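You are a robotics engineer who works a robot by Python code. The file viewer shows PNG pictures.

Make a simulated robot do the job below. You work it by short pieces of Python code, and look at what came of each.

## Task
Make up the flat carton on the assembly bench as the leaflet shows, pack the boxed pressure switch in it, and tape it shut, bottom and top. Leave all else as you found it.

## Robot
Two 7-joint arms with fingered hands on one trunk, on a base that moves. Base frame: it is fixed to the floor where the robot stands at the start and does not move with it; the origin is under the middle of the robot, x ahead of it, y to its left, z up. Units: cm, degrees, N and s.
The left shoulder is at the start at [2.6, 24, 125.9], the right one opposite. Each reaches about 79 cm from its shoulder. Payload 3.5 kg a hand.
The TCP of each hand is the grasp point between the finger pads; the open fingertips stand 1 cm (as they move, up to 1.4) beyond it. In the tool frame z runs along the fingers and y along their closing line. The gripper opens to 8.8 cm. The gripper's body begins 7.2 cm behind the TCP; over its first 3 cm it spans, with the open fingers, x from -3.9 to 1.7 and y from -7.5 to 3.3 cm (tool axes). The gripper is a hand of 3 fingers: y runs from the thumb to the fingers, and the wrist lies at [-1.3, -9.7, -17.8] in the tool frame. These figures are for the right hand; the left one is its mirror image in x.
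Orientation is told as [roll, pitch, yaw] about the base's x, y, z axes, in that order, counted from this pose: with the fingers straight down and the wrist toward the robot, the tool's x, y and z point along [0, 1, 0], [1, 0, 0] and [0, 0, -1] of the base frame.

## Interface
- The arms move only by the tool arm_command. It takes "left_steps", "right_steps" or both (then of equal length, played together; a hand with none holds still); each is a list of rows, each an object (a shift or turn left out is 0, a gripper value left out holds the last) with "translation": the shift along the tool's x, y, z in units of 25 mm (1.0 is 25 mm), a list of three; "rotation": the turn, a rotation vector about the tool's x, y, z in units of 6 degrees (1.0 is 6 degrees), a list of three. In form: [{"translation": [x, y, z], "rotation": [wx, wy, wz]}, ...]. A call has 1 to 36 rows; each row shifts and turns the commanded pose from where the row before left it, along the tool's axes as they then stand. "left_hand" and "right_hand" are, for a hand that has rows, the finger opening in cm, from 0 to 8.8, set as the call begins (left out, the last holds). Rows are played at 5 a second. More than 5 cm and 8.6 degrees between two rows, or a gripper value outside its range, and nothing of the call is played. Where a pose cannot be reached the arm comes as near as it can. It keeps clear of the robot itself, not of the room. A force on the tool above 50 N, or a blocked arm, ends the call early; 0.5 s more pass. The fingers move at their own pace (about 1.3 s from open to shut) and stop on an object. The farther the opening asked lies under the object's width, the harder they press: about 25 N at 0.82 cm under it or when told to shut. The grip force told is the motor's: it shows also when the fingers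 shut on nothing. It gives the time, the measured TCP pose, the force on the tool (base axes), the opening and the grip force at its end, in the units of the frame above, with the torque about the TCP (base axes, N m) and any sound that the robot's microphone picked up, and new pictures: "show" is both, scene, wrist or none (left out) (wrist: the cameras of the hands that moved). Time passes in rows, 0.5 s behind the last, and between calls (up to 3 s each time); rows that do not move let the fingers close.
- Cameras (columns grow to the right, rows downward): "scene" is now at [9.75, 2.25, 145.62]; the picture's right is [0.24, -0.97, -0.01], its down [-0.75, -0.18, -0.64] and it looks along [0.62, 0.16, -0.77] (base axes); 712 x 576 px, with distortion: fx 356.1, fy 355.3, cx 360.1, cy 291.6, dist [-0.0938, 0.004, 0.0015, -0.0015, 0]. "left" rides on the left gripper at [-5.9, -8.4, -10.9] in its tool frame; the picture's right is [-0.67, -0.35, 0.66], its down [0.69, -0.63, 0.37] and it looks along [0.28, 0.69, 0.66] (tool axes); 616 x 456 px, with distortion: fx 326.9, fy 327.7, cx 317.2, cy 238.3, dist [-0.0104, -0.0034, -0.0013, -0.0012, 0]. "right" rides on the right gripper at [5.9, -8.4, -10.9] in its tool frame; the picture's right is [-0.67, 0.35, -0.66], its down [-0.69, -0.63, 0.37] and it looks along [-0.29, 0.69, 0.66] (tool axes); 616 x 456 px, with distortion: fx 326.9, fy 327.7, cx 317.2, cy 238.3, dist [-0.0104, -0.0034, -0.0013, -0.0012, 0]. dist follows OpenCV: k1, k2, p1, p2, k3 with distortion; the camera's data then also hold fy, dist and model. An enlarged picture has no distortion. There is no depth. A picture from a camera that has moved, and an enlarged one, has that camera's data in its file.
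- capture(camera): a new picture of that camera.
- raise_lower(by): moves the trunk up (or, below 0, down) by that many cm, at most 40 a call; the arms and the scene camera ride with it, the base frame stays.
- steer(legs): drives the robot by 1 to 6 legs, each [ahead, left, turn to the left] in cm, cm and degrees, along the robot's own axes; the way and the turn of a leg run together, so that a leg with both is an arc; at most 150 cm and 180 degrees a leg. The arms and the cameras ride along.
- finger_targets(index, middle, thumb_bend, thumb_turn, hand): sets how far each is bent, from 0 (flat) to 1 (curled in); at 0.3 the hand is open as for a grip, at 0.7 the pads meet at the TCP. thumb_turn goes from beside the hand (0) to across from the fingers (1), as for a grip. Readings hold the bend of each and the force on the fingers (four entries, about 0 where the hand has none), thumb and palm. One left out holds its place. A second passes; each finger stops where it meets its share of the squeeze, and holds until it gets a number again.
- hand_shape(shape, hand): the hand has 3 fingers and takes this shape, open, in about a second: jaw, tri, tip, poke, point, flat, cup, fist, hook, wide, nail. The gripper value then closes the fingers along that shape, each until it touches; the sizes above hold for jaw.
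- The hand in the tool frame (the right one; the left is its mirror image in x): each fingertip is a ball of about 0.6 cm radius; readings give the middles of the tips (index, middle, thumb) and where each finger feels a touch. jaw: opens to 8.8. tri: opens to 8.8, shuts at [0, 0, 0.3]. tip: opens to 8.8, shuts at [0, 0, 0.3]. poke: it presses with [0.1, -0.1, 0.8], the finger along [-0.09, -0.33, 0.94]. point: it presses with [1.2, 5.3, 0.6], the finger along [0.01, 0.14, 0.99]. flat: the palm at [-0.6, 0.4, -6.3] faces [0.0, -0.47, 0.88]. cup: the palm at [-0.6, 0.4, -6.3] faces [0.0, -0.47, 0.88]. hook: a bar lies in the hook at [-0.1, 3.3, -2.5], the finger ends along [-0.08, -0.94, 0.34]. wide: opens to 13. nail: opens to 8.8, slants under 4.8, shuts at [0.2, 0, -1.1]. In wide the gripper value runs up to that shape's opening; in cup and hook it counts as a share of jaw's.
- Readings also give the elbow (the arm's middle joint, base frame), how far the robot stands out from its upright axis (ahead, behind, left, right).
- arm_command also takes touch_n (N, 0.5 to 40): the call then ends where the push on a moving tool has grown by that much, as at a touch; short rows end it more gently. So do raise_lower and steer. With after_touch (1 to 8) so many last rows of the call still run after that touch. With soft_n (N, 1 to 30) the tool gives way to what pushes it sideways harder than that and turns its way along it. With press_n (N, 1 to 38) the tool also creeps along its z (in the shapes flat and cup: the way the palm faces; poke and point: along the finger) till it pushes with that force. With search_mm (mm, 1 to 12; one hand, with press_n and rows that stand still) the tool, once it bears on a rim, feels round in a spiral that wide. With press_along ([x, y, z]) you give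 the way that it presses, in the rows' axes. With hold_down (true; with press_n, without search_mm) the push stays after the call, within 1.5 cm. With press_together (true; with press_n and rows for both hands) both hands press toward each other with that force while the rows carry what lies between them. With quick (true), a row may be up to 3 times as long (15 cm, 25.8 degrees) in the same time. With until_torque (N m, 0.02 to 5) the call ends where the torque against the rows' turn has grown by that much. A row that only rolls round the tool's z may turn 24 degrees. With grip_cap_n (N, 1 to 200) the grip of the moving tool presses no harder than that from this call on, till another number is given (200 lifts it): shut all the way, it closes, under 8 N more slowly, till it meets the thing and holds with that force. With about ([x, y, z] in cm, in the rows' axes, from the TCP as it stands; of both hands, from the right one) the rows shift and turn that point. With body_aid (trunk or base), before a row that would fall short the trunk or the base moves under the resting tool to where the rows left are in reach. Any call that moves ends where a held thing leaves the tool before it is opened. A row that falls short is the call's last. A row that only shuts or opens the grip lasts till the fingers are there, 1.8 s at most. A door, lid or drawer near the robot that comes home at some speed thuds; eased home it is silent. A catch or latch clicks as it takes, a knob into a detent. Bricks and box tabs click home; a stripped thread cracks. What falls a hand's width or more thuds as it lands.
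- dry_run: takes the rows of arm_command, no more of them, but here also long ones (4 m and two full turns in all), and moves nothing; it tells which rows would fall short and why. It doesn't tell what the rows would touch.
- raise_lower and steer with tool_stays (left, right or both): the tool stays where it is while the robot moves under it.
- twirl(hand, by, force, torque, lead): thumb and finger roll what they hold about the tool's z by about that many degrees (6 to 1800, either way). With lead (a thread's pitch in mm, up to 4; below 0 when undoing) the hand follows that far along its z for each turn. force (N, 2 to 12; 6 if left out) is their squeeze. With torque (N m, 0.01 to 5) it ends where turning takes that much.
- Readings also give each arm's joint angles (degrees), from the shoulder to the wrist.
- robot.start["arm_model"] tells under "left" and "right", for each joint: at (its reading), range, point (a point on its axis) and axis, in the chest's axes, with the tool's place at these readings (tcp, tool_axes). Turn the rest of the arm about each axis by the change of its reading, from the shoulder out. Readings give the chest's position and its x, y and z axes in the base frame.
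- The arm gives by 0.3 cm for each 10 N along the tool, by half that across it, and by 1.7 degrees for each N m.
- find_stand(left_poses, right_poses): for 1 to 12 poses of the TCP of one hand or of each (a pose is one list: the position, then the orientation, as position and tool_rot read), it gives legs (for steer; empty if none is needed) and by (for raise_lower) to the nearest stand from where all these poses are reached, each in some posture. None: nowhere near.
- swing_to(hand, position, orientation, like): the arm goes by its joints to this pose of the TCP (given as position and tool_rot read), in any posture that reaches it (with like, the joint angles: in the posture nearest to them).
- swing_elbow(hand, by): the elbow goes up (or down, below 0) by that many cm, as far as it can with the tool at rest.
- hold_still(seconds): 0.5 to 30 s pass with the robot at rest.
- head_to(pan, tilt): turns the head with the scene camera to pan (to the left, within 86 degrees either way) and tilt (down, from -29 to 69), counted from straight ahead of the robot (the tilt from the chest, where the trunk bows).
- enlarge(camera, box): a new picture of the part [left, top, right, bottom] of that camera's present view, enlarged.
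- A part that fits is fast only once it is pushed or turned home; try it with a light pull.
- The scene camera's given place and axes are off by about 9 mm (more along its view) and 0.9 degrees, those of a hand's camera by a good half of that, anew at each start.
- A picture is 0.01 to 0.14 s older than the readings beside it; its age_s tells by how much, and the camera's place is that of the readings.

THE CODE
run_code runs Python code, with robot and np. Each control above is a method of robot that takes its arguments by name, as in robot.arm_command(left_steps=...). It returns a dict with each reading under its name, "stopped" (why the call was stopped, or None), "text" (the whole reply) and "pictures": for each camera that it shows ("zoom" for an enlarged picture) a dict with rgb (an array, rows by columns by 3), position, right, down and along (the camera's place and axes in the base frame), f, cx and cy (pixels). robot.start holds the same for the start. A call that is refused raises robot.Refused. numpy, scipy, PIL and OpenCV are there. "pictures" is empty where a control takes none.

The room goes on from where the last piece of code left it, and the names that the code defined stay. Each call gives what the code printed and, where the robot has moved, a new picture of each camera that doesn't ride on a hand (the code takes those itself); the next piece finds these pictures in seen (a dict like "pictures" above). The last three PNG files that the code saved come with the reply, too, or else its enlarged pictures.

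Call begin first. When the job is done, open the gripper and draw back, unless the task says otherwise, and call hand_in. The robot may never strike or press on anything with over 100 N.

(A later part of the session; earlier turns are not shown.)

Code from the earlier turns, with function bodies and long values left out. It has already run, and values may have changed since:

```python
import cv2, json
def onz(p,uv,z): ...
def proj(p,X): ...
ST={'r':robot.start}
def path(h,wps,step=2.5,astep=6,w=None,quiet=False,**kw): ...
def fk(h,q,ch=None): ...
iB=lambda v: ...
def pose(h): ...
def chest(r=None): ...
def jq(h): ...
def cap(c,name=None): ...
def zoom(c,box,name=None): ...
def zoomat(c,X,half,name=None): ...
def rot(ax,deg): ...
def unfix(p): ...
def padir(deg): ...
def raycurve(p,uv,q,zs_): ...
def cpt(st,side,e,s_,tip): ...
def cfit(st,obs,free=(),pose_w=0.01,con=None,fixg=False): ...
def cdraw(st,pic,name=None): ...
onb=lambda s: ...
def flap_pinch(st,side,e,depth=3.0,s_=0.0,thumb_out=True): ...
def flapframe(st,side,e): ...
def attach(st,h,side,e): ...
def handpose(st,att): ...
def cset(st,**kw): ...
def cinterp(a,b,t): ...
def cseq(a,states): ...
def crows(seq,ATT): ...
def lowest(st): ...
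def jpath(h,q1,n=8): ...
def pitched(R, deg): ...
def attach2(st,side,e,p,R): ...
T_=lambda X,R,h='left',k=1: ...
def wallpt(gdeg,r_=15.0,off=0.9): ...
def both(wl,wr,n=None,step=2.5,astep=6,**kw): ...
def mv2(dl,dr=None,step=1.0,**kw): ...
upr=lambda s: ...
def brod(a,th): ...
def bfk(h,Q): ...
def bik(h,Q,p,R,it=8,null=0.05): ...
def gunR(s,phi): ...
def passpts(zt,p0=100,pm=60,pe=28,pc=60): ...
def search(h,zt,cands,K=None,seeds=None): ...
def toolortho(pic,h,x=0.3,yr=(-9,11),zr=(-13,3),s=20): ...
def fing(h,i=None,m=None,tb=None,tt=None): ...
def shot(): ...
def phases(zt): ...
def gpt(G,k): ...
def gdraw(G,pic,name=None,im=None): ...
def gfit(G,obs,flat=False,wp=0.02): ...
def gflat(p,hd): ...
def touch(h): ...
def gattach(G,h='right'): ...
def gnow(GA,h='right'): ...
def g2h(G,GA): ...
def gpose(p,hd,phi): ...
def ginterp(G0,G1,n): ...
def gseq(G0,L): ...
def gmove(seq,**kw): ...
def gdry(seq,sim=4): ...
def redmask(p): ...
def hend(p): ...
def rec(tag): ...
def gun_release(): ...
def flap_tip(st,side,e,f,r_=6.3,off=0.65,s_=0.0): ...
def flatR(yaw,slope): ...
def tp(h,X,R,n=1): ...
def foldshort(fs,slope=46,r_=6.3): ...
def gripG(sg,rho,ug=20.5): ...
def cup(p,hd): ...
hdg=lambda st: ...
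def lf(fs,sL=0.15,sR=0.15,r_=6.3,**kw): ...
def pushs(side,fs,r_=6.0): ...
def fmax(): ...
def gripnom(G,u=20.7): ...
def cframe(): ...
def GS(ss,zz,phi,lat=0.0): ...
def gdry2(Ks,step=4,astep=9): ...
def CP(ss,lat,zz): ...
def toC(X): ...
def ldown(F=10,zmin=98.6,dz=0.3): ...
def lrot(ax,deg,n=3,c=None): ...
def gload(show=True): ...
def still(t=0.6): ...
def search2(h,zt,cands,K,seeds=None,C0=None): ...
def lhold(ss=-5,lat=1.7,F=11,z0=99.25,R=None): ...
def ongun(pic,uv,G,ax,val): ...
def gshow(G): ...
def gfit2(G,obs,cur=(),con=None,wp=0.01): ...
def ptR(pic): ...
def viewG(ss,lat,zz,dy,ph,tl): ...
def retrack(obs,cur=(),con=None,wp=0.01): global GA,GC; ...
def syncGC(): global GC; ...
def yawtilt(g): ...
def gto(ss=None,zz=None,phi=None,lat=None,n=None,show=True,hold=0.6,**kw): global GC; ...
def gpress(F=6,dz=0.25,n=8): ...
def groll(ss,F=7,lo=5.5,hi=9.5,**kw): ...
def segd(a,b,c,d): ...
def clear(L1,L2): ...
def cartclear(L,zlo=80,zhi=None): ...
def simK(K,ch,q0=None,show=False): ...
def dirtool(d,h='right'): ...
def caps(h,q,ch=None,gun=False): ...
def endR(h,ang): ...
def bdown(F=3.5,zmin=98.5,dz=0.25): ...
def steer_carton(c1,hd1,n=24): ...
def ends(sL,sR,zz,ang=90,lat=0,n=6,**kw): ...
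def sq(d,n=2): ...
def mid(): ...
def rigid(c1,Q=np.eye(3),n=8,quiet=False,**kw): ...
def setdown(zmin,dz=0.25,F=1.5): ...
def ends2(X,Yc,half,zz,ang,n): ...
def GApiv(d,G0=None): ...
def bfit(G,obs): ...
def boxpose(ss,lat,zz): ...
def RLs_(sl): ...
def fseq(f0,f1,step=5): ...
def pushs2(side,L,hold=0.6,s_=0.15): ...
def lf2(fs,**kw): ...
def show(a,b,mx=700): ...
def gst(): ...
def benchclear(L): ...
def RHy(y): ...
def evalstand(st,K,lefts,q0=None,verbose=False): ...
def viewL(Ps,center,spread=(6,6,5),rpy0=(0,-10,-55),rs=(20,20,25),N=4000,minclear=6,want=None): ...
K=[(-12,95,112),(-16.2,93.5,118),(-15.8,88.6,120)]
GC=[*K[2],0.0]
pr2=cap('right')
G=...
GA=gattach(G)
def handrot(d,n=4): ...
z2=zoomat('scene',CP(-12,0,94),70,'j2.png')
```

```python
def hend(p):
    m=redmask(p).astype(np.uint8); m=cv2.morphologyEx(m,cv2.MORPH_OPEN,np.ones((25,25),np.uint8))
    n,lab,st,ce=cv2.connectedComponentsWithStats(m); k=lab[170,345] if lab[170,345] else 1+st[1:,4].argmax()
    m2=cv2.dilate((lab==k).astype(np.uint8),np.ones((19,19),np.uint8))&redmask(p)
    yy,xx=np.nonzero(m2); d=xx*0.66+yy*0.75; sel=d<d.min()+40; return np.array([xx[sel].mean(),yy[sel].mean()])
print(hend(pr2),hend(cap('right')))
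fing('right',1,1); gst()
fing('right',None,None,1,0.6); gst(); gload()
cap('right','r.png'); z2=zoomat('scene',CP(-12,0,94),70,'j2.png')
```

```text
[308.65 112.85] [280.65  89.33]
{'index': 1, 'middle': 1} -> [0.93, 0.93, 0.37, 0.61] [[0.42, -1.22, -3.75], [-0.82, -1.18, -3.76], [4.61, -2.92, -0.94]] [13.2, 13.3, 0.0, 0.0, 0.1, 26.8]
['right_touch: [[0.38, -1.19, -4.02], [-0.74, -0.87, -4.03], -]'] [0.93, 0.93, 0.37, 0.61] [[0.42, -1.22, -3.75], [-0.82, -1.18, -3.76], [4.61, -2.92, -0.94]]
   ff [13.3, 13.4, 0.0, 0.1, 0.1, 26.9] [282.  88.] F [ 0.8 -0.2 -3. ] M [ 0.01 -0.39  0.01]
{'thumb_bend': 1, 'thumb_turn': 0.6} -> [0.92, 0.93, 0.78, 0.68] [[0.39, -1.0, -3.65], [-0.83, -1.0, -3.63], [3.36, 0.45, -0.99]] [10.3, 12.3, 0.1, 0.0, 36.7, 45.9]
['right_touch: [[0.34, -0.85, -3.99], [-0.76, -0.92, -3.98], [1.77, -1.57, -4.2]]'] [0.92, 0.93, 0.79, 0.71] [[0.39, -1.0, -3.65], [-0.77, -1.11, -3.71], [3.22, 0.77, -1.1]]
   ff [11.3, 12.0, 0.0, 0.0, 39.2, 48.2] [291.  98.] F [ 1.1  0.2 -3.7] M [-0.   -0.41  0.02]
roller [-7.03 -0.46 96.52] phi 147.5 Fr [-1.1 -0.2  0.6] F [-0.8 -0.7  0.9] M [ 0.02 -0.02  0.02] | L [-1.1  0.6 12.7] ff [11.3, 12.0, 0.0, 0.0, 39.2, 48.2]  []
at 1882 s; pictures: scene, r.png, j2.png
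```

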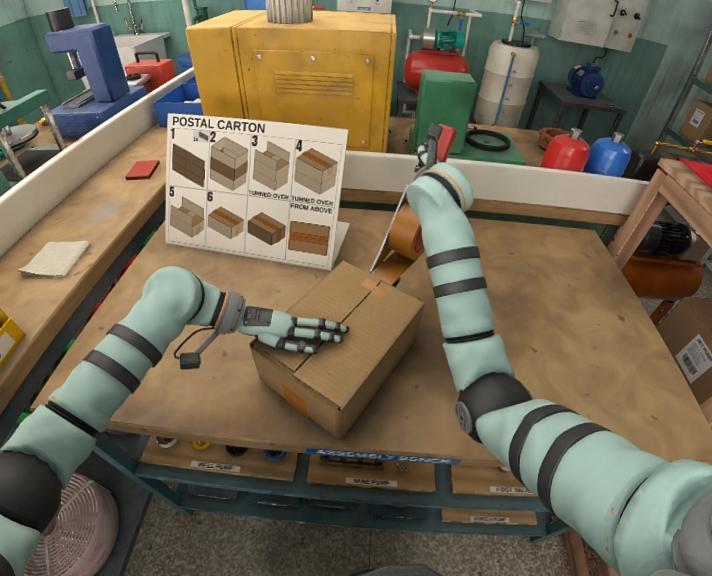

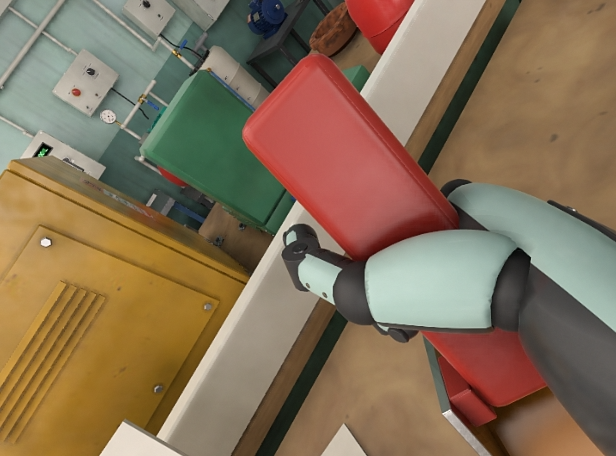

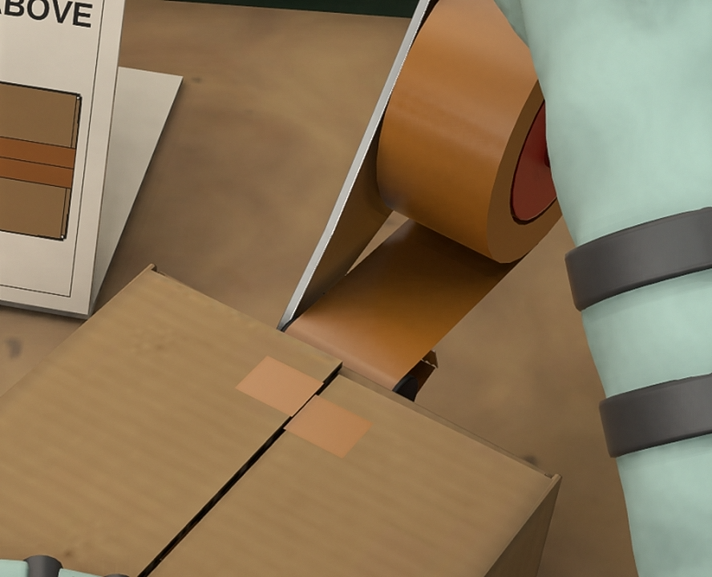

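```python
pr2=cap('right')
G=gfit2(G,[(z2,(281,326),'pb'),(z2,(438,363),'blade'),(pr2,hend(pr2),'heR'),(pr2,(444,410),'ptR')],[(z2,(425,2),'edge'),(z2,(377,170),'rm'),(z2,(488,235),'rp'),(z2,(515,263),'rp'),(z2,(510,150),'rp')],con=lambda g:[(toC(g[0])[0]+13.65)*1.5,yawtilt(g)[0]*0.03],wp=0.005); GA=gattach(G); syncGC(); gdraw(G,z2,'d.png'); print(GA)
gto(GC[0]-1.8); gto(GC[0],94,110)
gmove(gseq(gnow(GA),[(GS(-13,94.5,95,0),7)]),quiet=True); still(1); syncGC(); gload()
Gn=gnow(GA); z3=zoomat('scene',gpt(Gn,[1,6,0]),85,'j3.png'); pr2=cap('right','r.png'); pl=cap('left'); gdraw(Gn,pl,'l.png'); print(hend(pr2))
```

```text
res [-0.31  0.43  0.01  0.11 -0.18 -0.17 -0.01 -0.18 -0.05 -0.12 -0.01 -0.17
  0.1  -0.05 -0.09] d [-0.66  0.17  0.19 -1.15 -1.29 -3.28]
roller [-13.68  -1.    88.14] phi 117.8 axis yaw -3.0 tilt -1.2
(array([-21.18,  -4.97,  -7.99]), array([[-0.11,  0.99,  0.01],
       [ 0.92,  0.1 ,  0.38],
       [ 0.38,  0.05, -0.92]]))
roller [-15.44  -1.23  88.39] phi 118.1 Fr [-0.3 -0.1  0.2] F [-0.2 -0.3  0.2] M [ 0.    0.03 -0.01] | L [ 0.6  0.  11.9] ff [12.1, 12.3, 0.0, 0.0, 37.8, 48.2]  []
      j [ 52.  12.  16.  82.  -1. -66. 140.] elbow [ 2. 26. 95.]
roller [-15.44  -1.07  94.2 ] phi 110.2 Fr [-0.5 -0.2  0.6] F [-0.2  0.   0.8] M [ 0.02  0.03 -0.04] | L [-0.3  0.1 11.1] ff [13.4, 12.7, 0.0, 0.0, 36.6, 47.6]  []
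      j [ 55.  12.  14.  89.  -2. -72. 138.] elbow [ 2. 24. 97.]
roller [-12.91  -0.03  94.4 ] phi 94.7 Fr [-0.2  0.1  0.2] F [0.6 0.1 0.4] M [0.03 0.06 0.  ] | L [-0.1 -0.4 12.2] ff [19.5, 14.9, 0.1, 0.1, 36.6, 53.9]  []
[303.01  93.21]
at 1890 s; pictures: scene, j3.png, r.png, l.png
```

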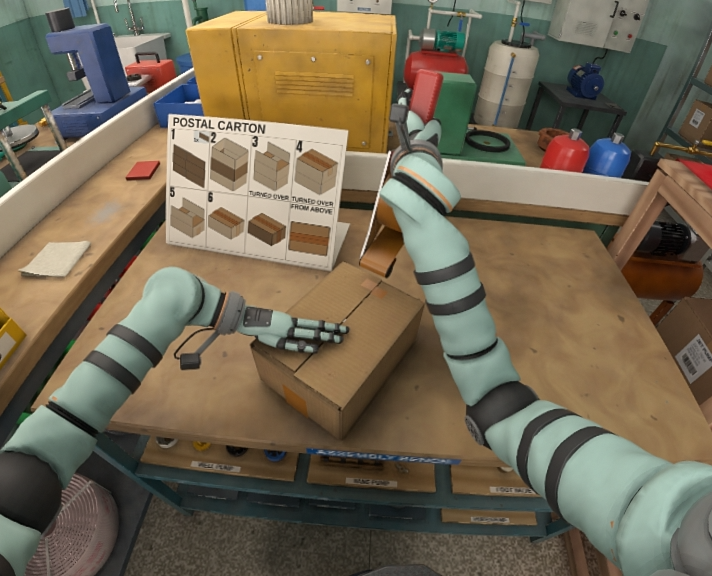

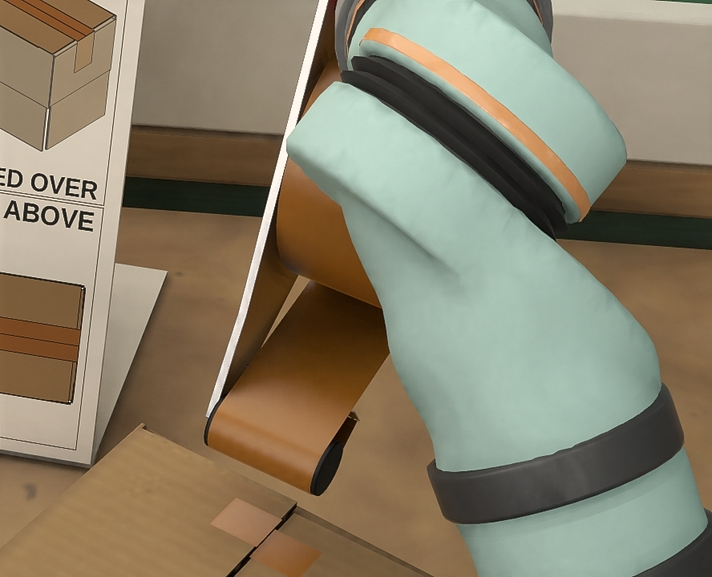

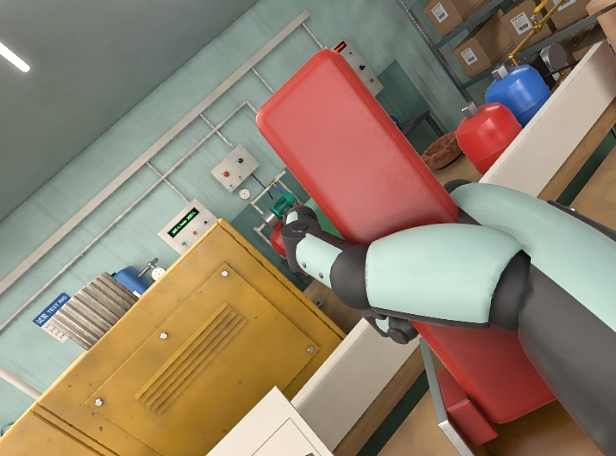

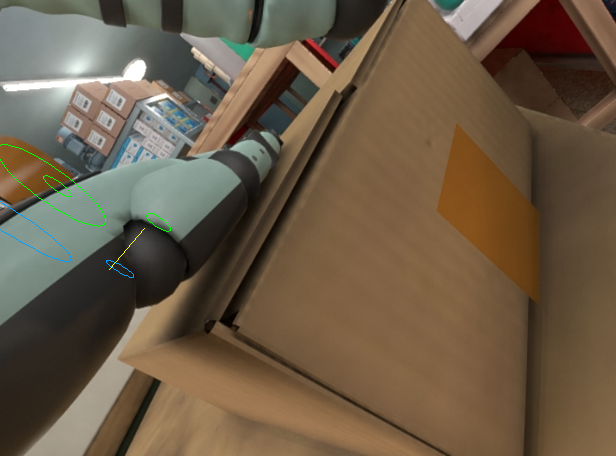

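```python
G=gfit2(Gn,[(z3,(327,465),'roller'),(z3,(216,421),'rollerb'),(z3,(357,418),'blade'),(pr2,hend(pr2),'heR'),(pr2,(442,419),'ptR')],[(z3,(323,2),'edge'),(z3,(277,235),'rm'),(pl,(15,138),'rp'),(pl,(45,155),'rp'),(pl,(68,176),'rp')],wp=0.003); GA=gattach(G); syncGC(); print(GA)
K=[(-9.5,93,84),(-9.5,91.6,82),(-12,91.6,78)]
m,cc,out=simK(K,chest(),show=True); print([(benchclear(caps('right',q)[:4])[0],fk('right',q)[2][3].round(0)) for q in out])
gmove(gseq(gnow(GA),[(GS(-9.5,93.2,82,0),7)]),quiet=True); GC=[-9.5,93.2,82,0.0]; still(1); gload(); print(hend(cap('right')))
for zz in (92.6,92.2,91.9,91.7,91.5,91.3,91.1):
    f=gto(zz=zz)
    if f[2]>1.5: break
z2=zoomat('scene',CP(-10,0,92),42,'j2.png'); gdraw(gnow(GA),z2,'d.png')
```

```text
res [ 0.1   0.32 -0.03  0.04 -0.02  0.18 -0.22 -0.36 -0.08 -0.08 -0.07  0.05
  0.3   0.16 -0.04] d [-0.09  0.11 -0.17  7.16  5.93  6.05]
roller [-9.67 -0.47 95.26] phi 103.6 axis yaw 5.5 tilt -3.4
(array([-20.24,  -8.11,  -8.81]), array([[-0.26,  0.97, -0.05],
       [ 0.85,  0.25,  0.47],
       [ 0.47,  0.08, -0.88]]))
(-9.5, 93, 84) [ 42.  12. -13. 107. -39. -68. 147.] (np.float64(7.6), 'fore') 0.0
(-9.5, 91.6, 82) [ 39.  11. -14. 107. -45. -65. 148.] (np.float64(6.6), 'fore') 0.0
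(-12, 91.6, 78) [ 39.  12. -14. 105. -50. -61. 150.] (np.float64(6.4), 'fore') 0.0
[(np.float64(5.1), array([52., -9., 91.])), (np.float64(4.5), array([51., -9., 91.])), (np.float64(4.5), array([ 52., -10.,  91.]))]
roller [-9.46 -0.09 93.26] phi 82.2 Fr [-0.   0.2 -0.4] F [ 0.5  0.3 -0.3] M [ 0.03  0.03 -0.01] | L [-0.3  0.8 10.9] ff [24.9, 15.0, 0.0, 0.0, 35.1, 52.5]  []
[351.41 165.77]
roller [-9.51 -0.01 92.52] phi 82.2 Fr [ 0.1 -0.1  0.6] F [ 0.7 -0.3  0.6] M [ 0.01 -0.01 -0.04] | L [ 0.3  0.3 13.2] ff [25.1, 15.0, 0.0, 0.1, 35.2, 52.5]  []
      j [ 41.  13. -15. 108. -41. -68. 148.] elbow [ 5. 29. 91.]
roller [-9.63 -0.01 92.23] phi 82.2 Fr [-0.  -0.1  0.5] F [-0.1 -0.   0.5] M [ 0.01 -0.   -0.04] | L [-0.5  1.2 12.2] ff [25.4, 15.0, 0.1, 0.0, 34.9, 52.3]  []
      j [ 40.  13. -15. 108. -41. -68. 148.] elbow [ 4. 29. 91.]
roller [-9.54  0.02 91.8 ] phi 82.2 Fr [-0.3  0.   0.9] F [-0.9  0.2  0.9] M [0.05 0.04 0.  ] | L [-0.2 -0.2 12.4] ff [25.9, 14.0, 0.0, 0.0, 35.6, 51.1]  []
      j [ 40.  13. -15. 108. -42. -68. 149.] elbow [ 5. 30. 91.]
roller [-9.45  0.14 91.74] phi 82.2 Fr [-0.1  0.1 -0.2] F [-0.3 -0.9 -0.5] M [0.03 0.03 0.01] | L [-0.1 -0.6 10.8] ff [26.0, 14.3, 0.0, 0.1, 35.7, 51.3]  []
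      j [ 40.  13. -15. 108. -42. -67. 149.] elbow [ 5. 30. 91.]
roller [-9.49  0.06 91.63] phi 82.3 Fr [-0.1 -0.1  1.6] F [0.  0.2 1.7] M [ 0.05 -0.03  0.03] | L [ 0.6 -0.4 10.6] ff [26.3, 14.4, 0.0, 0.0, 35.1, 51.2]  []
      j [ 40.  13. -15. 107. -42. -67. 149.] elbow [ 5. 30. 91.]
at 1901 s; pictures: scene, j2.png, d.png
```

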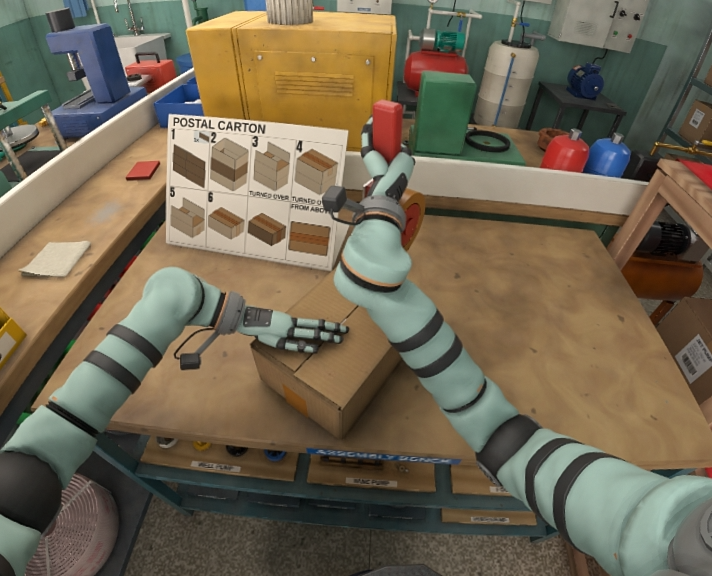

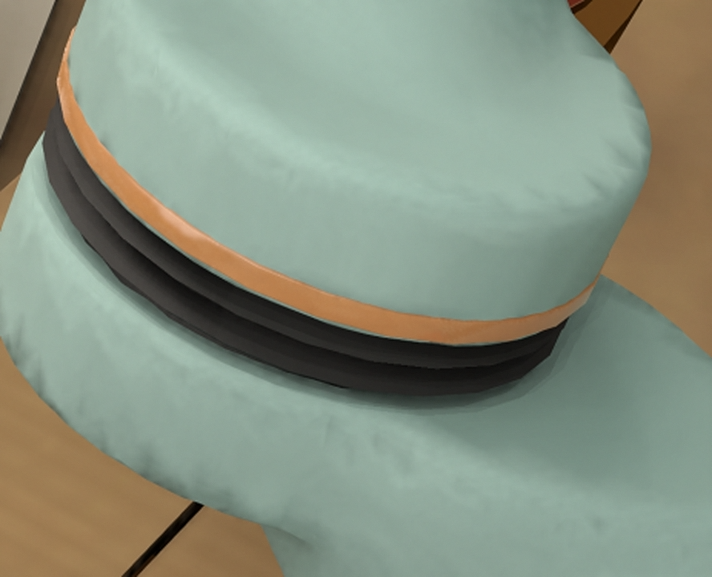

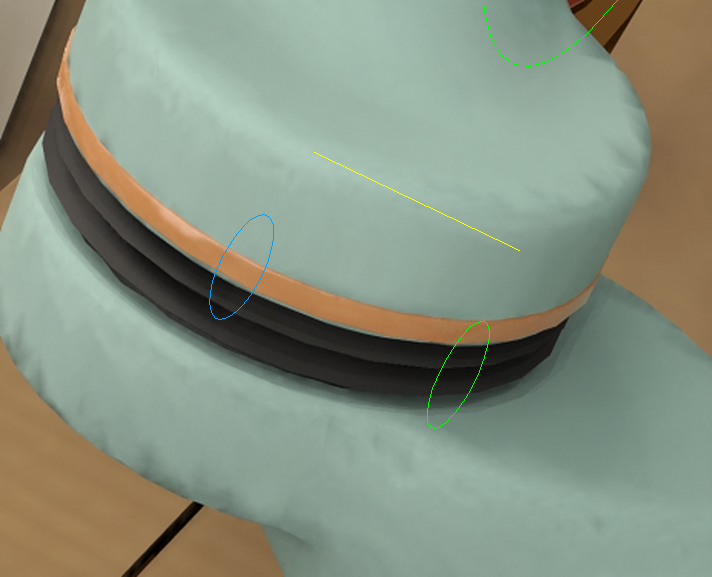

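```python
pr3=cap('right','r.png'); G=gnow(GA); print(proj(pr3,gpt(G,'heR')),proj(pr3,gpt(G,'ptR')))
zr=zoom('right',[220,20,420,168],'r2.png'); z3=zoomat('scene',gpt(G,'hub'),70,'j3.png'); gdraw(G,z3,'j3.png')
```

```text
[[295.76  82.96]] [[438.65 417.88]]
at 1901 s; pictures: r.png, r2.png, j3.png
```

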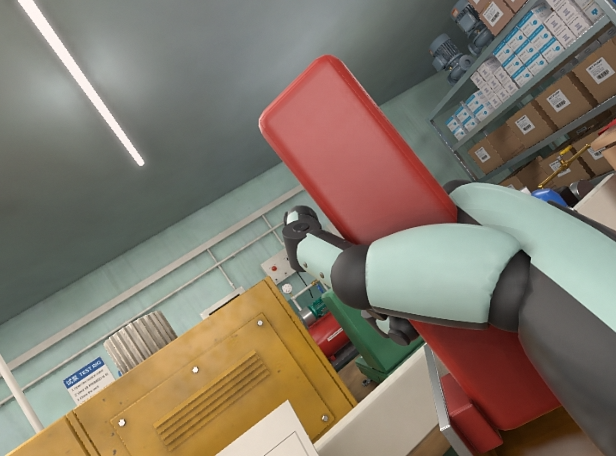

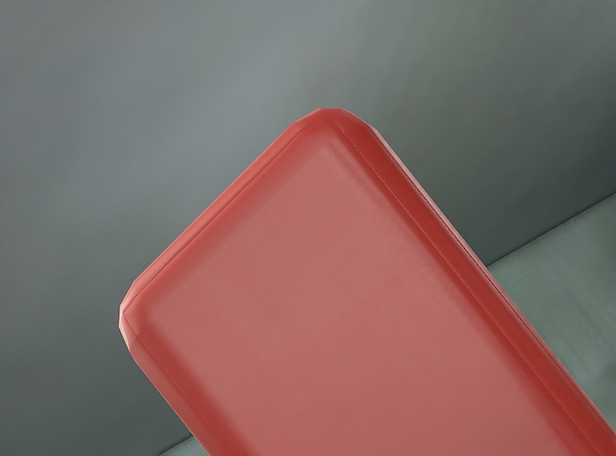

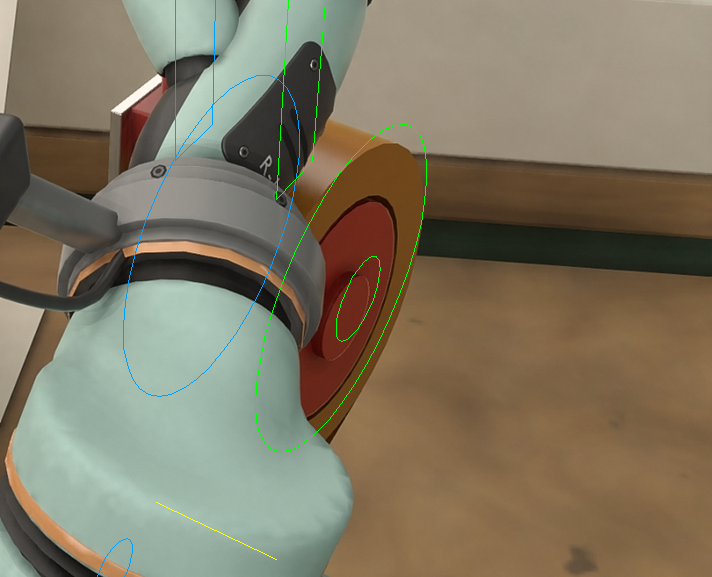

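```python
def redmask(p):
    a=np.array(p['rgb']).astype(float); return (a[...,0]>1.4*a[...,1])&(a[...,0]>1.35*a[...,2])&(a[...,0]>50)&(np.abs(a[...,1]-a[...,2])<0.16*a[...,0])
print(hend(pr3),hend(pr2))
gto(zz=92.3,show=False); gto(-12,92.4,97)
z2=zoomat('scene',CP(-11,0,94),55,'j2.png'); gdraw(gnow(GA),z2,'d.png'); pr2=cap('right'); print(hend(pr2))
```

```text
[303.54  97.9 ] [302.59  92.71]
roller [-12.12   0.01  92.52] phi 96.9 Fr [-0.1  0.1  0.2] F [0.2 0.1 0.3] M [ 0.03  0.   -0.01] | L [ 1.7 -0.5 12.3] ff [27.5, 14.8, 0.0, 0.1, 33.9, 49.6]  []
      j [ 46.  14.  -3. 101. -23. -69. 144.] elbow [ 3. 28. 93.]
[303.68  97.75]
at 1905 s; pictures: scene, j2.png, d.png
```

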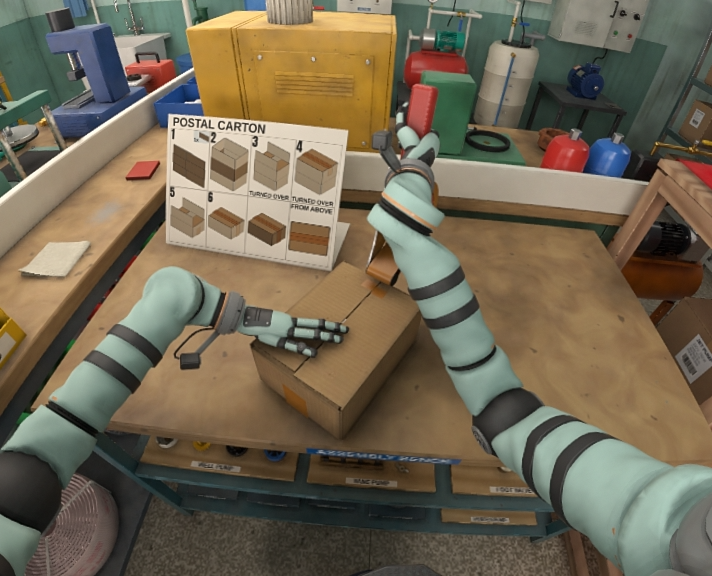

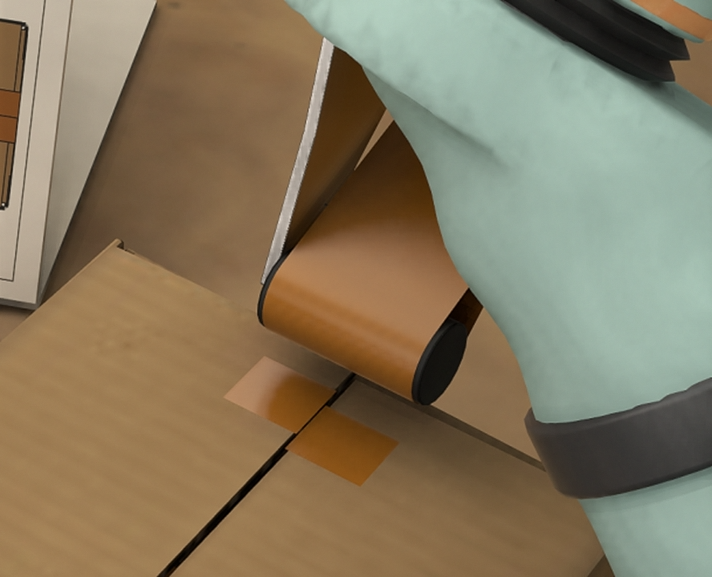

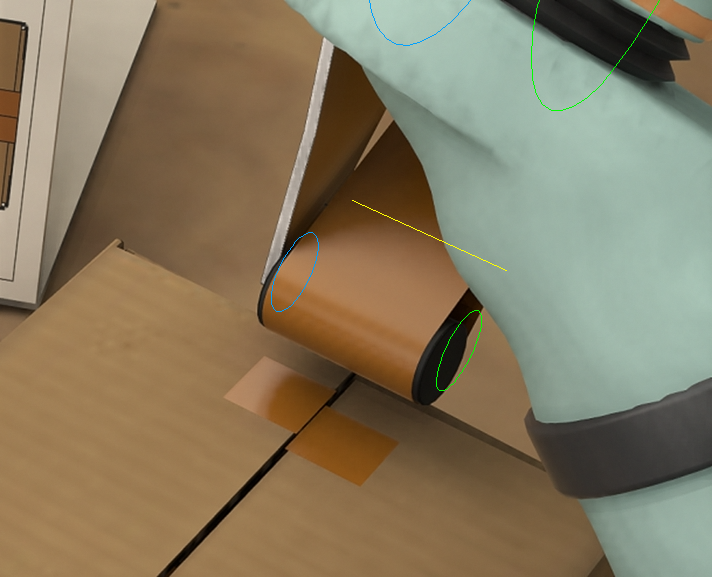

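```python
zc=gnow(GA)[0][2]
G=retrack([(z2,(440,362),'roller'),(z2,(279,288),'rollerb')],[(z2,(327,40),'edge')],con=lambda g:[(g[0][2]-zc-0.05)*3],wp=0.02); print(GC)
gto(-11.0,92.1,GC[2]-7,lat=0.0)
for k in range(7):
    f=gto(zz=GC[1]-0.18)
    if f[2]>5.5: break
print(hend(cap('right')))
z2=zoomat('scene',CP(-11,0,93),55,'j2.png')
```

```text
res [ 0.07  0.09 -0.01 -0.06 -0.01 -0.01 -0.   -0.02  0.07 -0.01] d [ 0.11  0.03 -0.23  0.95  2.37 -0.74]
roller [-11.31  -0.01  92.57] phi 99.5 axis yaw -0.4 tilt 0.4
[np.float64(-11.306761571756967), np.float64(92.56928372821682), np.float64(99.47734224060859), np.float64(-0.007015303873805933)]
roller [-10.9   -0.1   92.11] phi 92.7 Fr [-0.1  0.1  0.3] F [-0.7 -0.5  0. ] M [ 0.07 -0.01 -0.03] | L [-0.2 -1.3 13.1] ff [28.6, 14.7, 0.0, 0.0, 33.6, 49.4]  []
      j [ 43.  13.  -8. 104. -32. -66. 146.] elbow [ 3. 29. 92.]
roller [-10.95  -0.11  91.87] phi 92.7 Fr [-0.4 -0.2  1. ] F [-0.4 -0.7  0.9] M [0.01 0.01 0.06] | L [ 0.8 -0.9 11. ] ff [28.5, 14.7, 0.0, 0.1, 33.5, 49.4]  []
      j [ 43.  13.  -8. 103. -32. -66. 146.] elbow [ 3. 29. 92.]
roller [-10.9   -0.22  91.76] phi 92.7 Fr [-0.1  0.   0.5] F [-0.2  0.   0.4] M [ 0.02 -0.02  0.05] | L [ 1.   0.2 11.5] ff [28.5, 14.8, 0.0, 0.0, 33.5, 49.3]  []
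      j [ 42.  13.  -8. 103. -32. -66. 146.] elbow [ 3. 29. 92.]
roller [-10.94   0.04  91.46] phi 92.7 Fr [-0.4 -0.3  1.3] F [-0.7 -0.2  1.2] M [ 0.01 -0.01 -0.03] | L [ 0.5 -0.7 12.6] ff [28.5, 14.7, 0.0, 0.0, 33.4, 49.3]  []
      j [ 42.  13.  -8. 103. -33. -66. 146.] elbow [ 4. 29. 92.]
roller [-10.83   0.01  91.31] phi 92.8 Fr [-0.   0.2  0.5] F [ 0.1 -0.1  0.5] M [ 0.07 -0.02 -0.02] | L [ 1.   0.  13.8] ff [28.9, 14.7, 0.1, 0.1, 33.3, 49.4]  []
      j [ 42.  13.  -8. 103. -33. -66. 146.] elbow [ 4. 29. 92.]
roller [-10.83   0.07  91.25] phi 92.9 Fr [-0.4 -0.1  2.7] F [ 0.1 -0.1  2.9] M [ 0.11 -0.08  0.01] | L [-0.3 -1.7 10.9] ff [29.5, 14.6, 0.1, 0.1, 33.2, 49.5]  []
      j [ 42.  13.  -8. 103. -33. -66. 146.] elbow [ 4. 29. 92.]
  > ['heard: rip']
roller [-10.69  -0.01  91.13] phi 93.2 Fr [-0.6 -0.3  6.1] F [-0.8 -0.1  6.1] M [ 0.24 -0.28  0.01] | L [ 0.6 -1.5 11.8] ff [30.7, 14.9, 0.0, 0.0, 33.3, 50.0]  []
      j [ 42.  13.  -8. 103. -32. -66. 146.] elbow [ 4. 29. 92.]
[304.56  98.76]
at 1915 s; pictures: scene, r.png, j2.png
```

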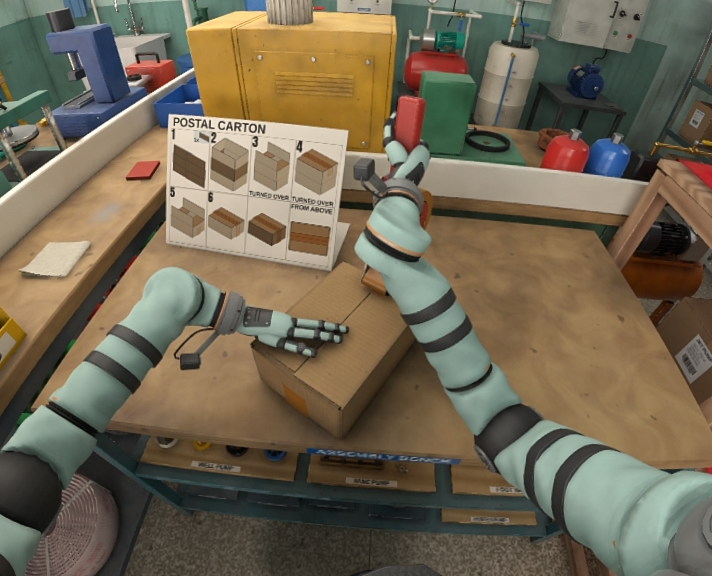

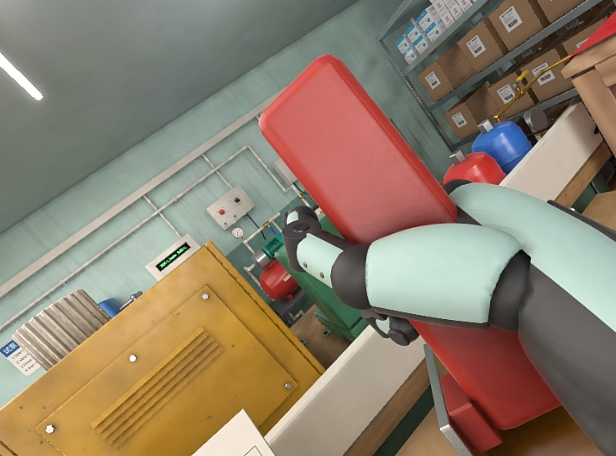

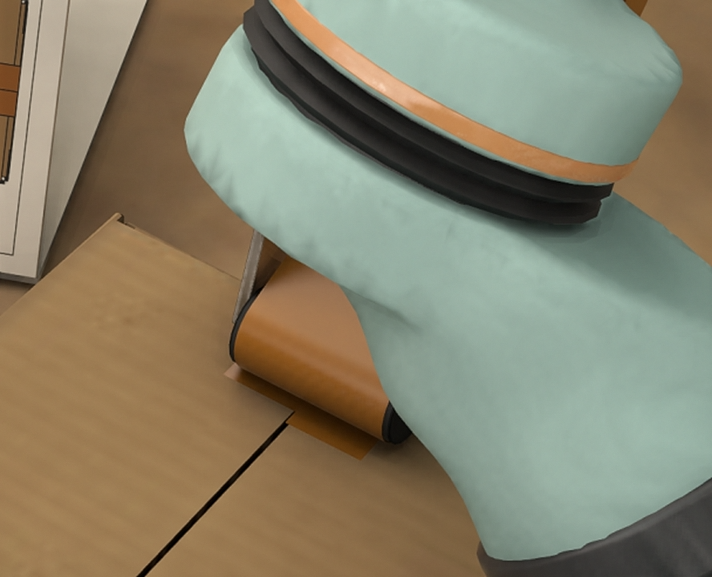

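```python
for k in range(4):
    f=gto(GC[0]-0.5,phi=GC[2]-1.0)
    if f[2]<5: f=gto(zz=GC[1]-0.12)
z1=zoomat('scene',CP(-11,0,93),55,'j1.png'); print(hend(cap('right')))
gto(zz=GC[1]+0.9,show=False); gto(GC[0]-3.0,GC[1]+0.3,GC[2]+18)
z2=zoomat('scene',CP(-11,0,93),55,'j2.png'); gdraw(gnow(GA),z2,'d.png')
```

```text
roller [-11.29   0.07  91.07] phi 92.3 Fr [ 0.2 -0.4  5. ] F [ 0.2 -0.7  4.9] M [ 0.17 -0.37 -0.02] | L [ 0.2  0.4 12.3] ff [32.3, 14.9, 0.0, 0.1, 33.2, 50.2]  []
      j [ 42.  14.  -8. 102. -34. -65. 147.] elbow [ 4. 29. 92.]
roller [-11.28   0.1   91.  ] phi 92.1 Fr [-0.4 -0.4  7. ] F [-0.7  0.5  7.1] M [ 0.23 -0.38  0.02] | L [-0.2 -1.5 11.4] ff [32.0, 15.2, 0.0, 0.1, 33.1, 50.1]  []
      j [ 42.  14.  -8. 103. -33. -65. 148.] elbow [ 4. 30. 92.]
roller [-11.64  -0.    90.98] phi 91.2 Fr [-0.3  0.1  6.5] F [ 0.2 -0.   6.6] M [ 0.35 -0.32  0.03] | L [ 0.5 -2.  11.2] ff [32.3, 14.6, 0.0, 0.0, 34.5, 51.1]  []
      j [ 42.  14.  -9. 102. -34. -65. 148.] elbow [ 3. 30. 92.]
roller [-12.06   0.07  91.14] phi 90.5 Fr [ 0.2 -0.2  5. ] F [0.9 0.  5.2] M [ 0.19 -0.33  0.02] | L [ 0.6 -1.  11.4] ff [33.3, 14.8, 0.0, 0.0, 33.4, 50.4]  []
      j [ 42.  15.  -9. 102. -35. -64. 148.] elbow [ 3. 30. 92.]
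roller [-12.18   0.07  91.  ] phi 90.4 Fr [-0. -0.  8.] F [-0.4  1.1  8.2] M [ 0.37 -0.47  0.01] | L [ 0.5 -1.5 10.3] ff [33.2, 15.0, 0.0, 0.1, 33.2, 50.5]  []
      j [ 42.  15.  -9. 102. -35. -64. 148.] elbow [ 3. 30. 92.]
roller [-12.58   0.17  91.04] phi 89.6 Fr [ 0.6 -0.2  6.5] F [-0.7 -0.   6.2] M [ 0.27 -0.51 -0.03] | L [-0.1 -0.6  9.5] ff [34.7, 15.0, 0.0, 0.0, 32.8, 50.7]  []
      j [ 42.  15.  -9. 102. -36. -63. 149.] elbow [ 3. 30. 92.]
[305.77 102.58]
roller [-15.97   0.21  91.97] phi 106.5 Fr [ 0.1  0.2 -0.1] F [ 0.6 -0.9 -0.1] M [0.07 0.01 0.02] | L [-0.2 -0.9 11.8] ff [31.0, 14.4, 0.0, 0.0, 34.4, 48.4]  []
      j [ 49.  18.   2.  89. -15. -64. 143.] elbow [ 0. 28. 95.]
at 1928 s; pictures: scene, j1.png, j2.png, d.png
```

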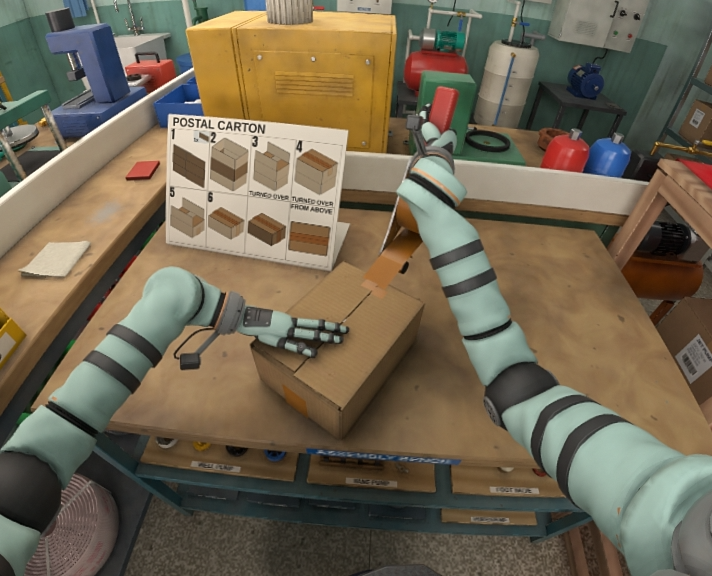

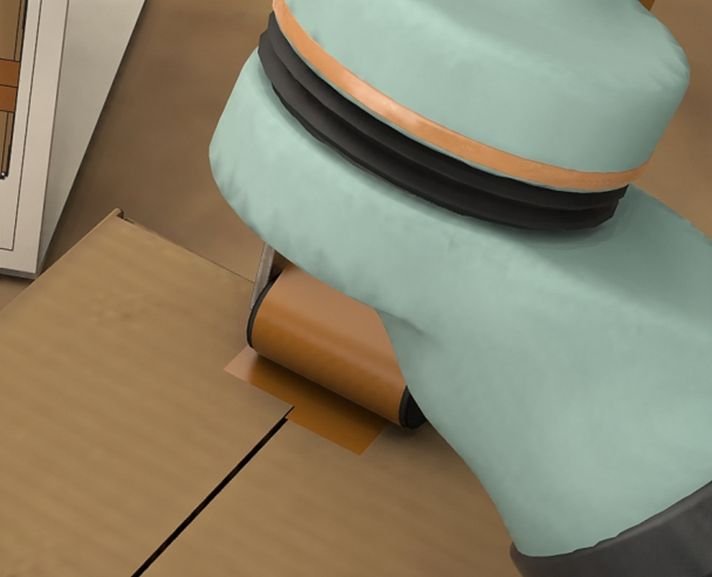

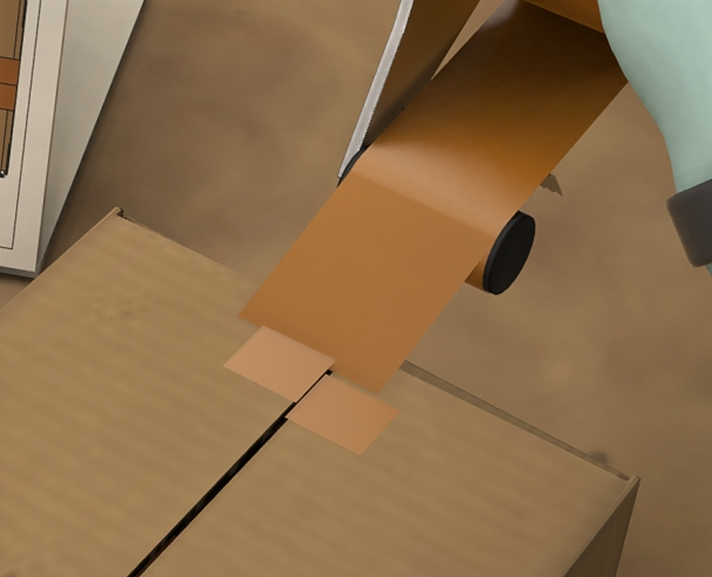

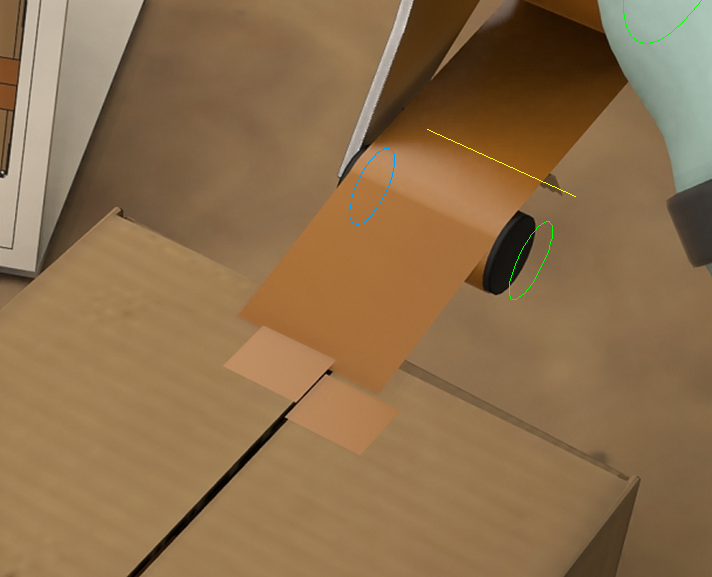

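```python
print([toC(onz(z2,uv,90.45))[:2].round(2).tolist() for uv in ((224,366),(263,325),(397,410),(361,455),(240,316),(381,392))])
zc=gnow(GA)[0][2]
G=retrack([(z2,(510,252),'roller'),(z2,(358,178),'rollerb'),(z2,(561,194),'blade')],[(z2,(406,2),'edge')],con=lambda g:[(g[0][2]-zc-0.4)*2],wp=0.02); print(GC)
gto(-12.2,92.2,90,lat=0.0)
for k in range(8):
    f=gto(zz=GC[1]-0.18)
    if f[2]>5.5: break
z1=zoomat('scene',CP(-11,0,93),55,'j1.png'); gdraw(gnow(GA),z1,'d.png'); print(hend(cap('right')))
```

```text
[[-8.58, -2.44], [-10.59, -2.49], [-10.01, 2.29], [-8.0, 2.39], [-10.51, -3.21], [-10.33, 1.58]]
res [ 0.11  0.16 -0.09  0.1  -0.05  0.02 -0.08 -0.13 -0.15 -0.16  0.07 -0.06] d [ 0.02  0.03  0.1   1.41  1.05 -0.11]
roller [-15.42  -0.07  92.34] phi 108.1 axis yaw -0.8 tilt -0.2
[np.float64(-15.424779742151678), np.float64(92.341216917136), np.float64(108.12201836762458), np.float64(-0.06572947009276693)]
roller [-12.38   0.    92.21] phi 89.9 Fr [0.  0.1 0.2] F [ 0.9 -0.7  0.2] M [ 0.04  0.02 -0.01] | L [ 0.5  0.5 11.6] ff [32.8, 14.2, 0.0, 0.0, 32.3, 47.2]  []
      j [ 42.  16.  -9. 102. -36. -63. 148.] elbow [ 2. 30. 92.]
roller [-12.22  -0.14  92.09] phi 89.9 Fr [-0.3 -0.1  0.6] F [-0.6 -0.1  0.5] M [0.02 0.03 0.01] | L [ 1.2  0.4 11.3] ff [32.7, 14.2, 0.0, 0.0, 32.3, 47.2]  []
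      j [ 42.  16.  -9. 102. -36. -63. 148.] elbow [ 2. 30. 92.]
roller [-12.11  -0.09  91.85] phi 89.9 Fr [-0.4 -0.2  1.3] F [-0.5 -0.7  1.1] M [0.03 0.01 0.01] | L [ 0.7  0.9 12.4] ff [32.6, 14.2, 0.1, 0.0, 32.2, 47.2]  []
      j [ 42.  16.  -9. 102. -36. -63. 148.] elbow [ 3. 30. 92.]
roller [-12.04  -0.17  91.62] phi 89.9 Fr [-0.3 -0.1  0.7] F [-1.   0.9  0.7] M [-0.    0.02 -0.02] | L [-0.   0.3 11.2] ff [32.6, 14.3, 0.0, 0.0, 32.2, 47.1]  []
      j [ 42.  16.  -9. 102. -37. -63. 149.] elbow [ 3. 30. 92.]
roller [-12.14  -0.14  91.5 ] phi 89.9 Fr [-0.1  0.2 -0. ] F [0.2 0.5 0.1] M [ 0.03  0.04 -0.02] | L [ 1.4  0.1 11.9] ff [32.7, 14.2, 0.0, 0.0, 32.2, 47.1]  []
      j [ 42.  16.  -9. 102. -37. -63. 149.] elbow [ 3. 30. 92.]
roller [-12.02  -0.16  91.35] phi 90.1 Fr [-0.4  0.   2. ] F [-0.  -0.2  2. ] M [ 0.1  -0.02  0.03] | L [-0.1  0.6  9.9] ff [33.0, 14.4, 0.0, 0.1, 31.7, 47.1]  []
      j [ 42.  16.  -9. 102. -37. -63. 149.] elbow [ 3. 30. 92.]
  > ['heard: rip']
roller [-12.13   0.    91.15] phi 90.3 Fr [-0.3 -0.   5.8] F [0.6 0.2 6. ] M [ 0.28 -0.23 -0.02] | L [ 0.1 -0.9 10.5] ff [34.6, 14.8, 0.0, 0.0, 31.2, 47.4]  []
      j [ 41.  15.  -9. 102. -37. -63. 148.] elbow [ 3. 30. 92.]
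[306.58 100.85]
at 1940 s; pictures: scene, r.png, j1.png, d.png
```

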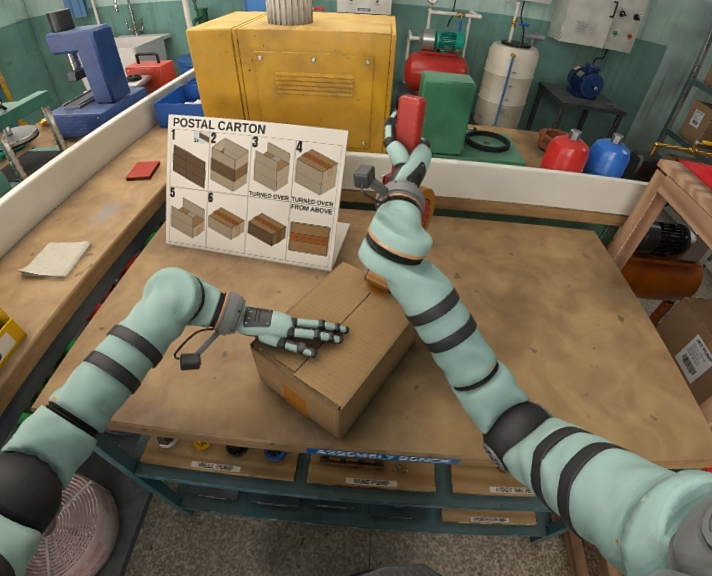

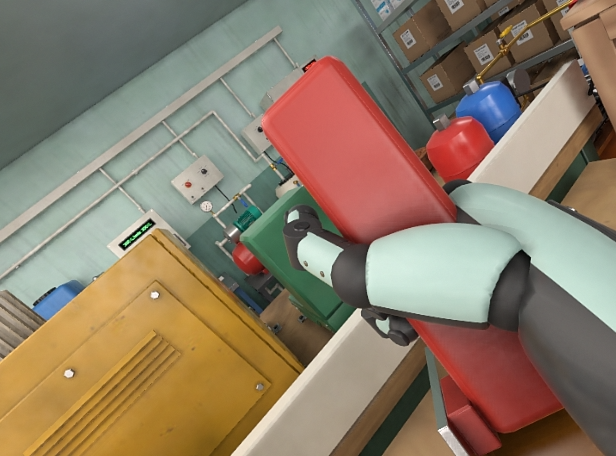

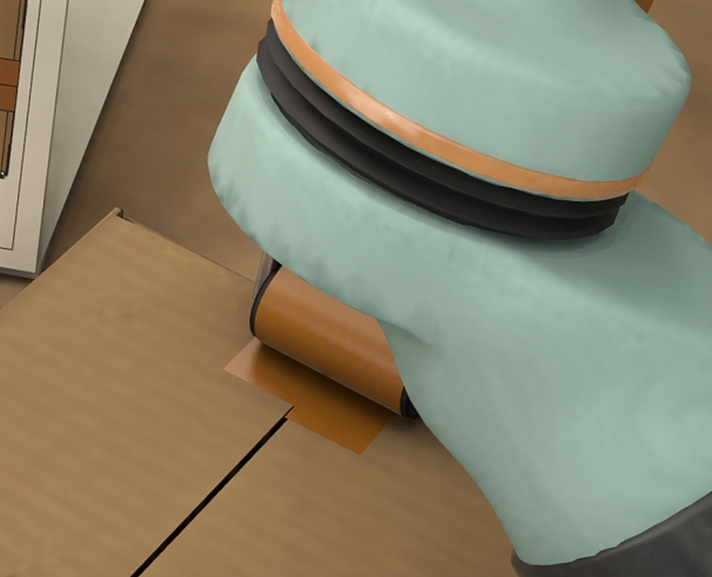

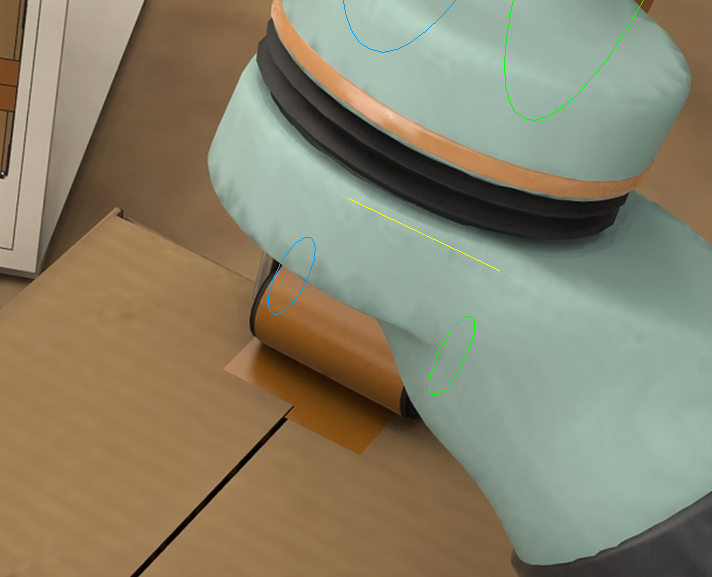

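```python
for k in range(2):
    f=gto(GC[0]-0.5,phi=GC[2]-1.0)
    if f[2]<5: f=gto(zz=GC[1]-0.12)
z1=zoomat('scene',CP(-11,0,93),55,'j1.png'); print(hend(cap('right')))
gto(zz=GC[1]+0.9,show=False); gto(GC[0]-2.5,GC[1]+0.2,GC[2]+20)
z2=zoomat('scene',CP(-11,0,93),55,'j2.png')
```

```text
roller [-12.41  -0.    91.23] phi 89.5 Fr [ 0.  -0.3  4.1] F [0.2 0.1 4.2] M [ 0.12 -0.23  0.  ] | L [ 1.2 -0.5  9.9] ff [35.4, 14.9, 0.0, 0.1, 31.7, 48.0]  []
      j [ 41.  16.  -9. 102. -38. -62. 149.] elbow [ 3. 30. 92.]
roller [-12.36   0.05  91.24] phi 89.6 Fr [-0.3 -0.3  6.1] F [-1.6  0.3  5.9] M [ 0.21 -0.3   0.01] | L [-0.9  0.3 11.7] ff [35.3, 15.2, 0.1, 0.0, 31.5, 48.0]  []
      j [ 41.  16.  -9. 102. -38. -62. 149.] elbow [ 3. 30. 92.]
roller [-12.84  -0.    91.23] phi 88.8 Fr [ 0.2 -0.3  4.7] F [0.3 0.2 4.8] M [ 0.15 -0.29  0.  ] | L [ 0.1 -0.9 10.1] ff [39.4, 14.0, 0.0, 0.1, 41.0, 51.7]  []
      j [ 41.  16. -10. 101. -39. -62. 149.] elbow [ 3. 30. 92.]
roller [-12.87   0.12  91.25] phi 88.8 Fr [-0.4 -0.3  9.2] F [-1.   0.3  9.2] M [ 0.36 -0.39  0.  ] | L [ 0.3 -1.1 10.1] ff [39.4, 14.3, 0.0, 0.0, 40.7, 51.9]  []
      j [ 41.  16.  -9. 101. -38. -62. 149.] elbow [ 3. 30. 92.]
[306.78 103.8 ]
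roller [-15.48  -0.02  91.96] phi 108.2 Fr [-0.4 -0.1  0.6] F [0.5 0.3 1.2] M [0.   0.03 0.02] | L [ 0.3  0.2 11.4] ff [35.8, 13.9, 0.0, 0.0, 40.1, 49.5]  []
      j [ 49.  19.   2.  89. -15. -63. 143.] elbow [-0. 28. 95.]
at 1950 s; pictures: scene, j1.png, j2.png
```

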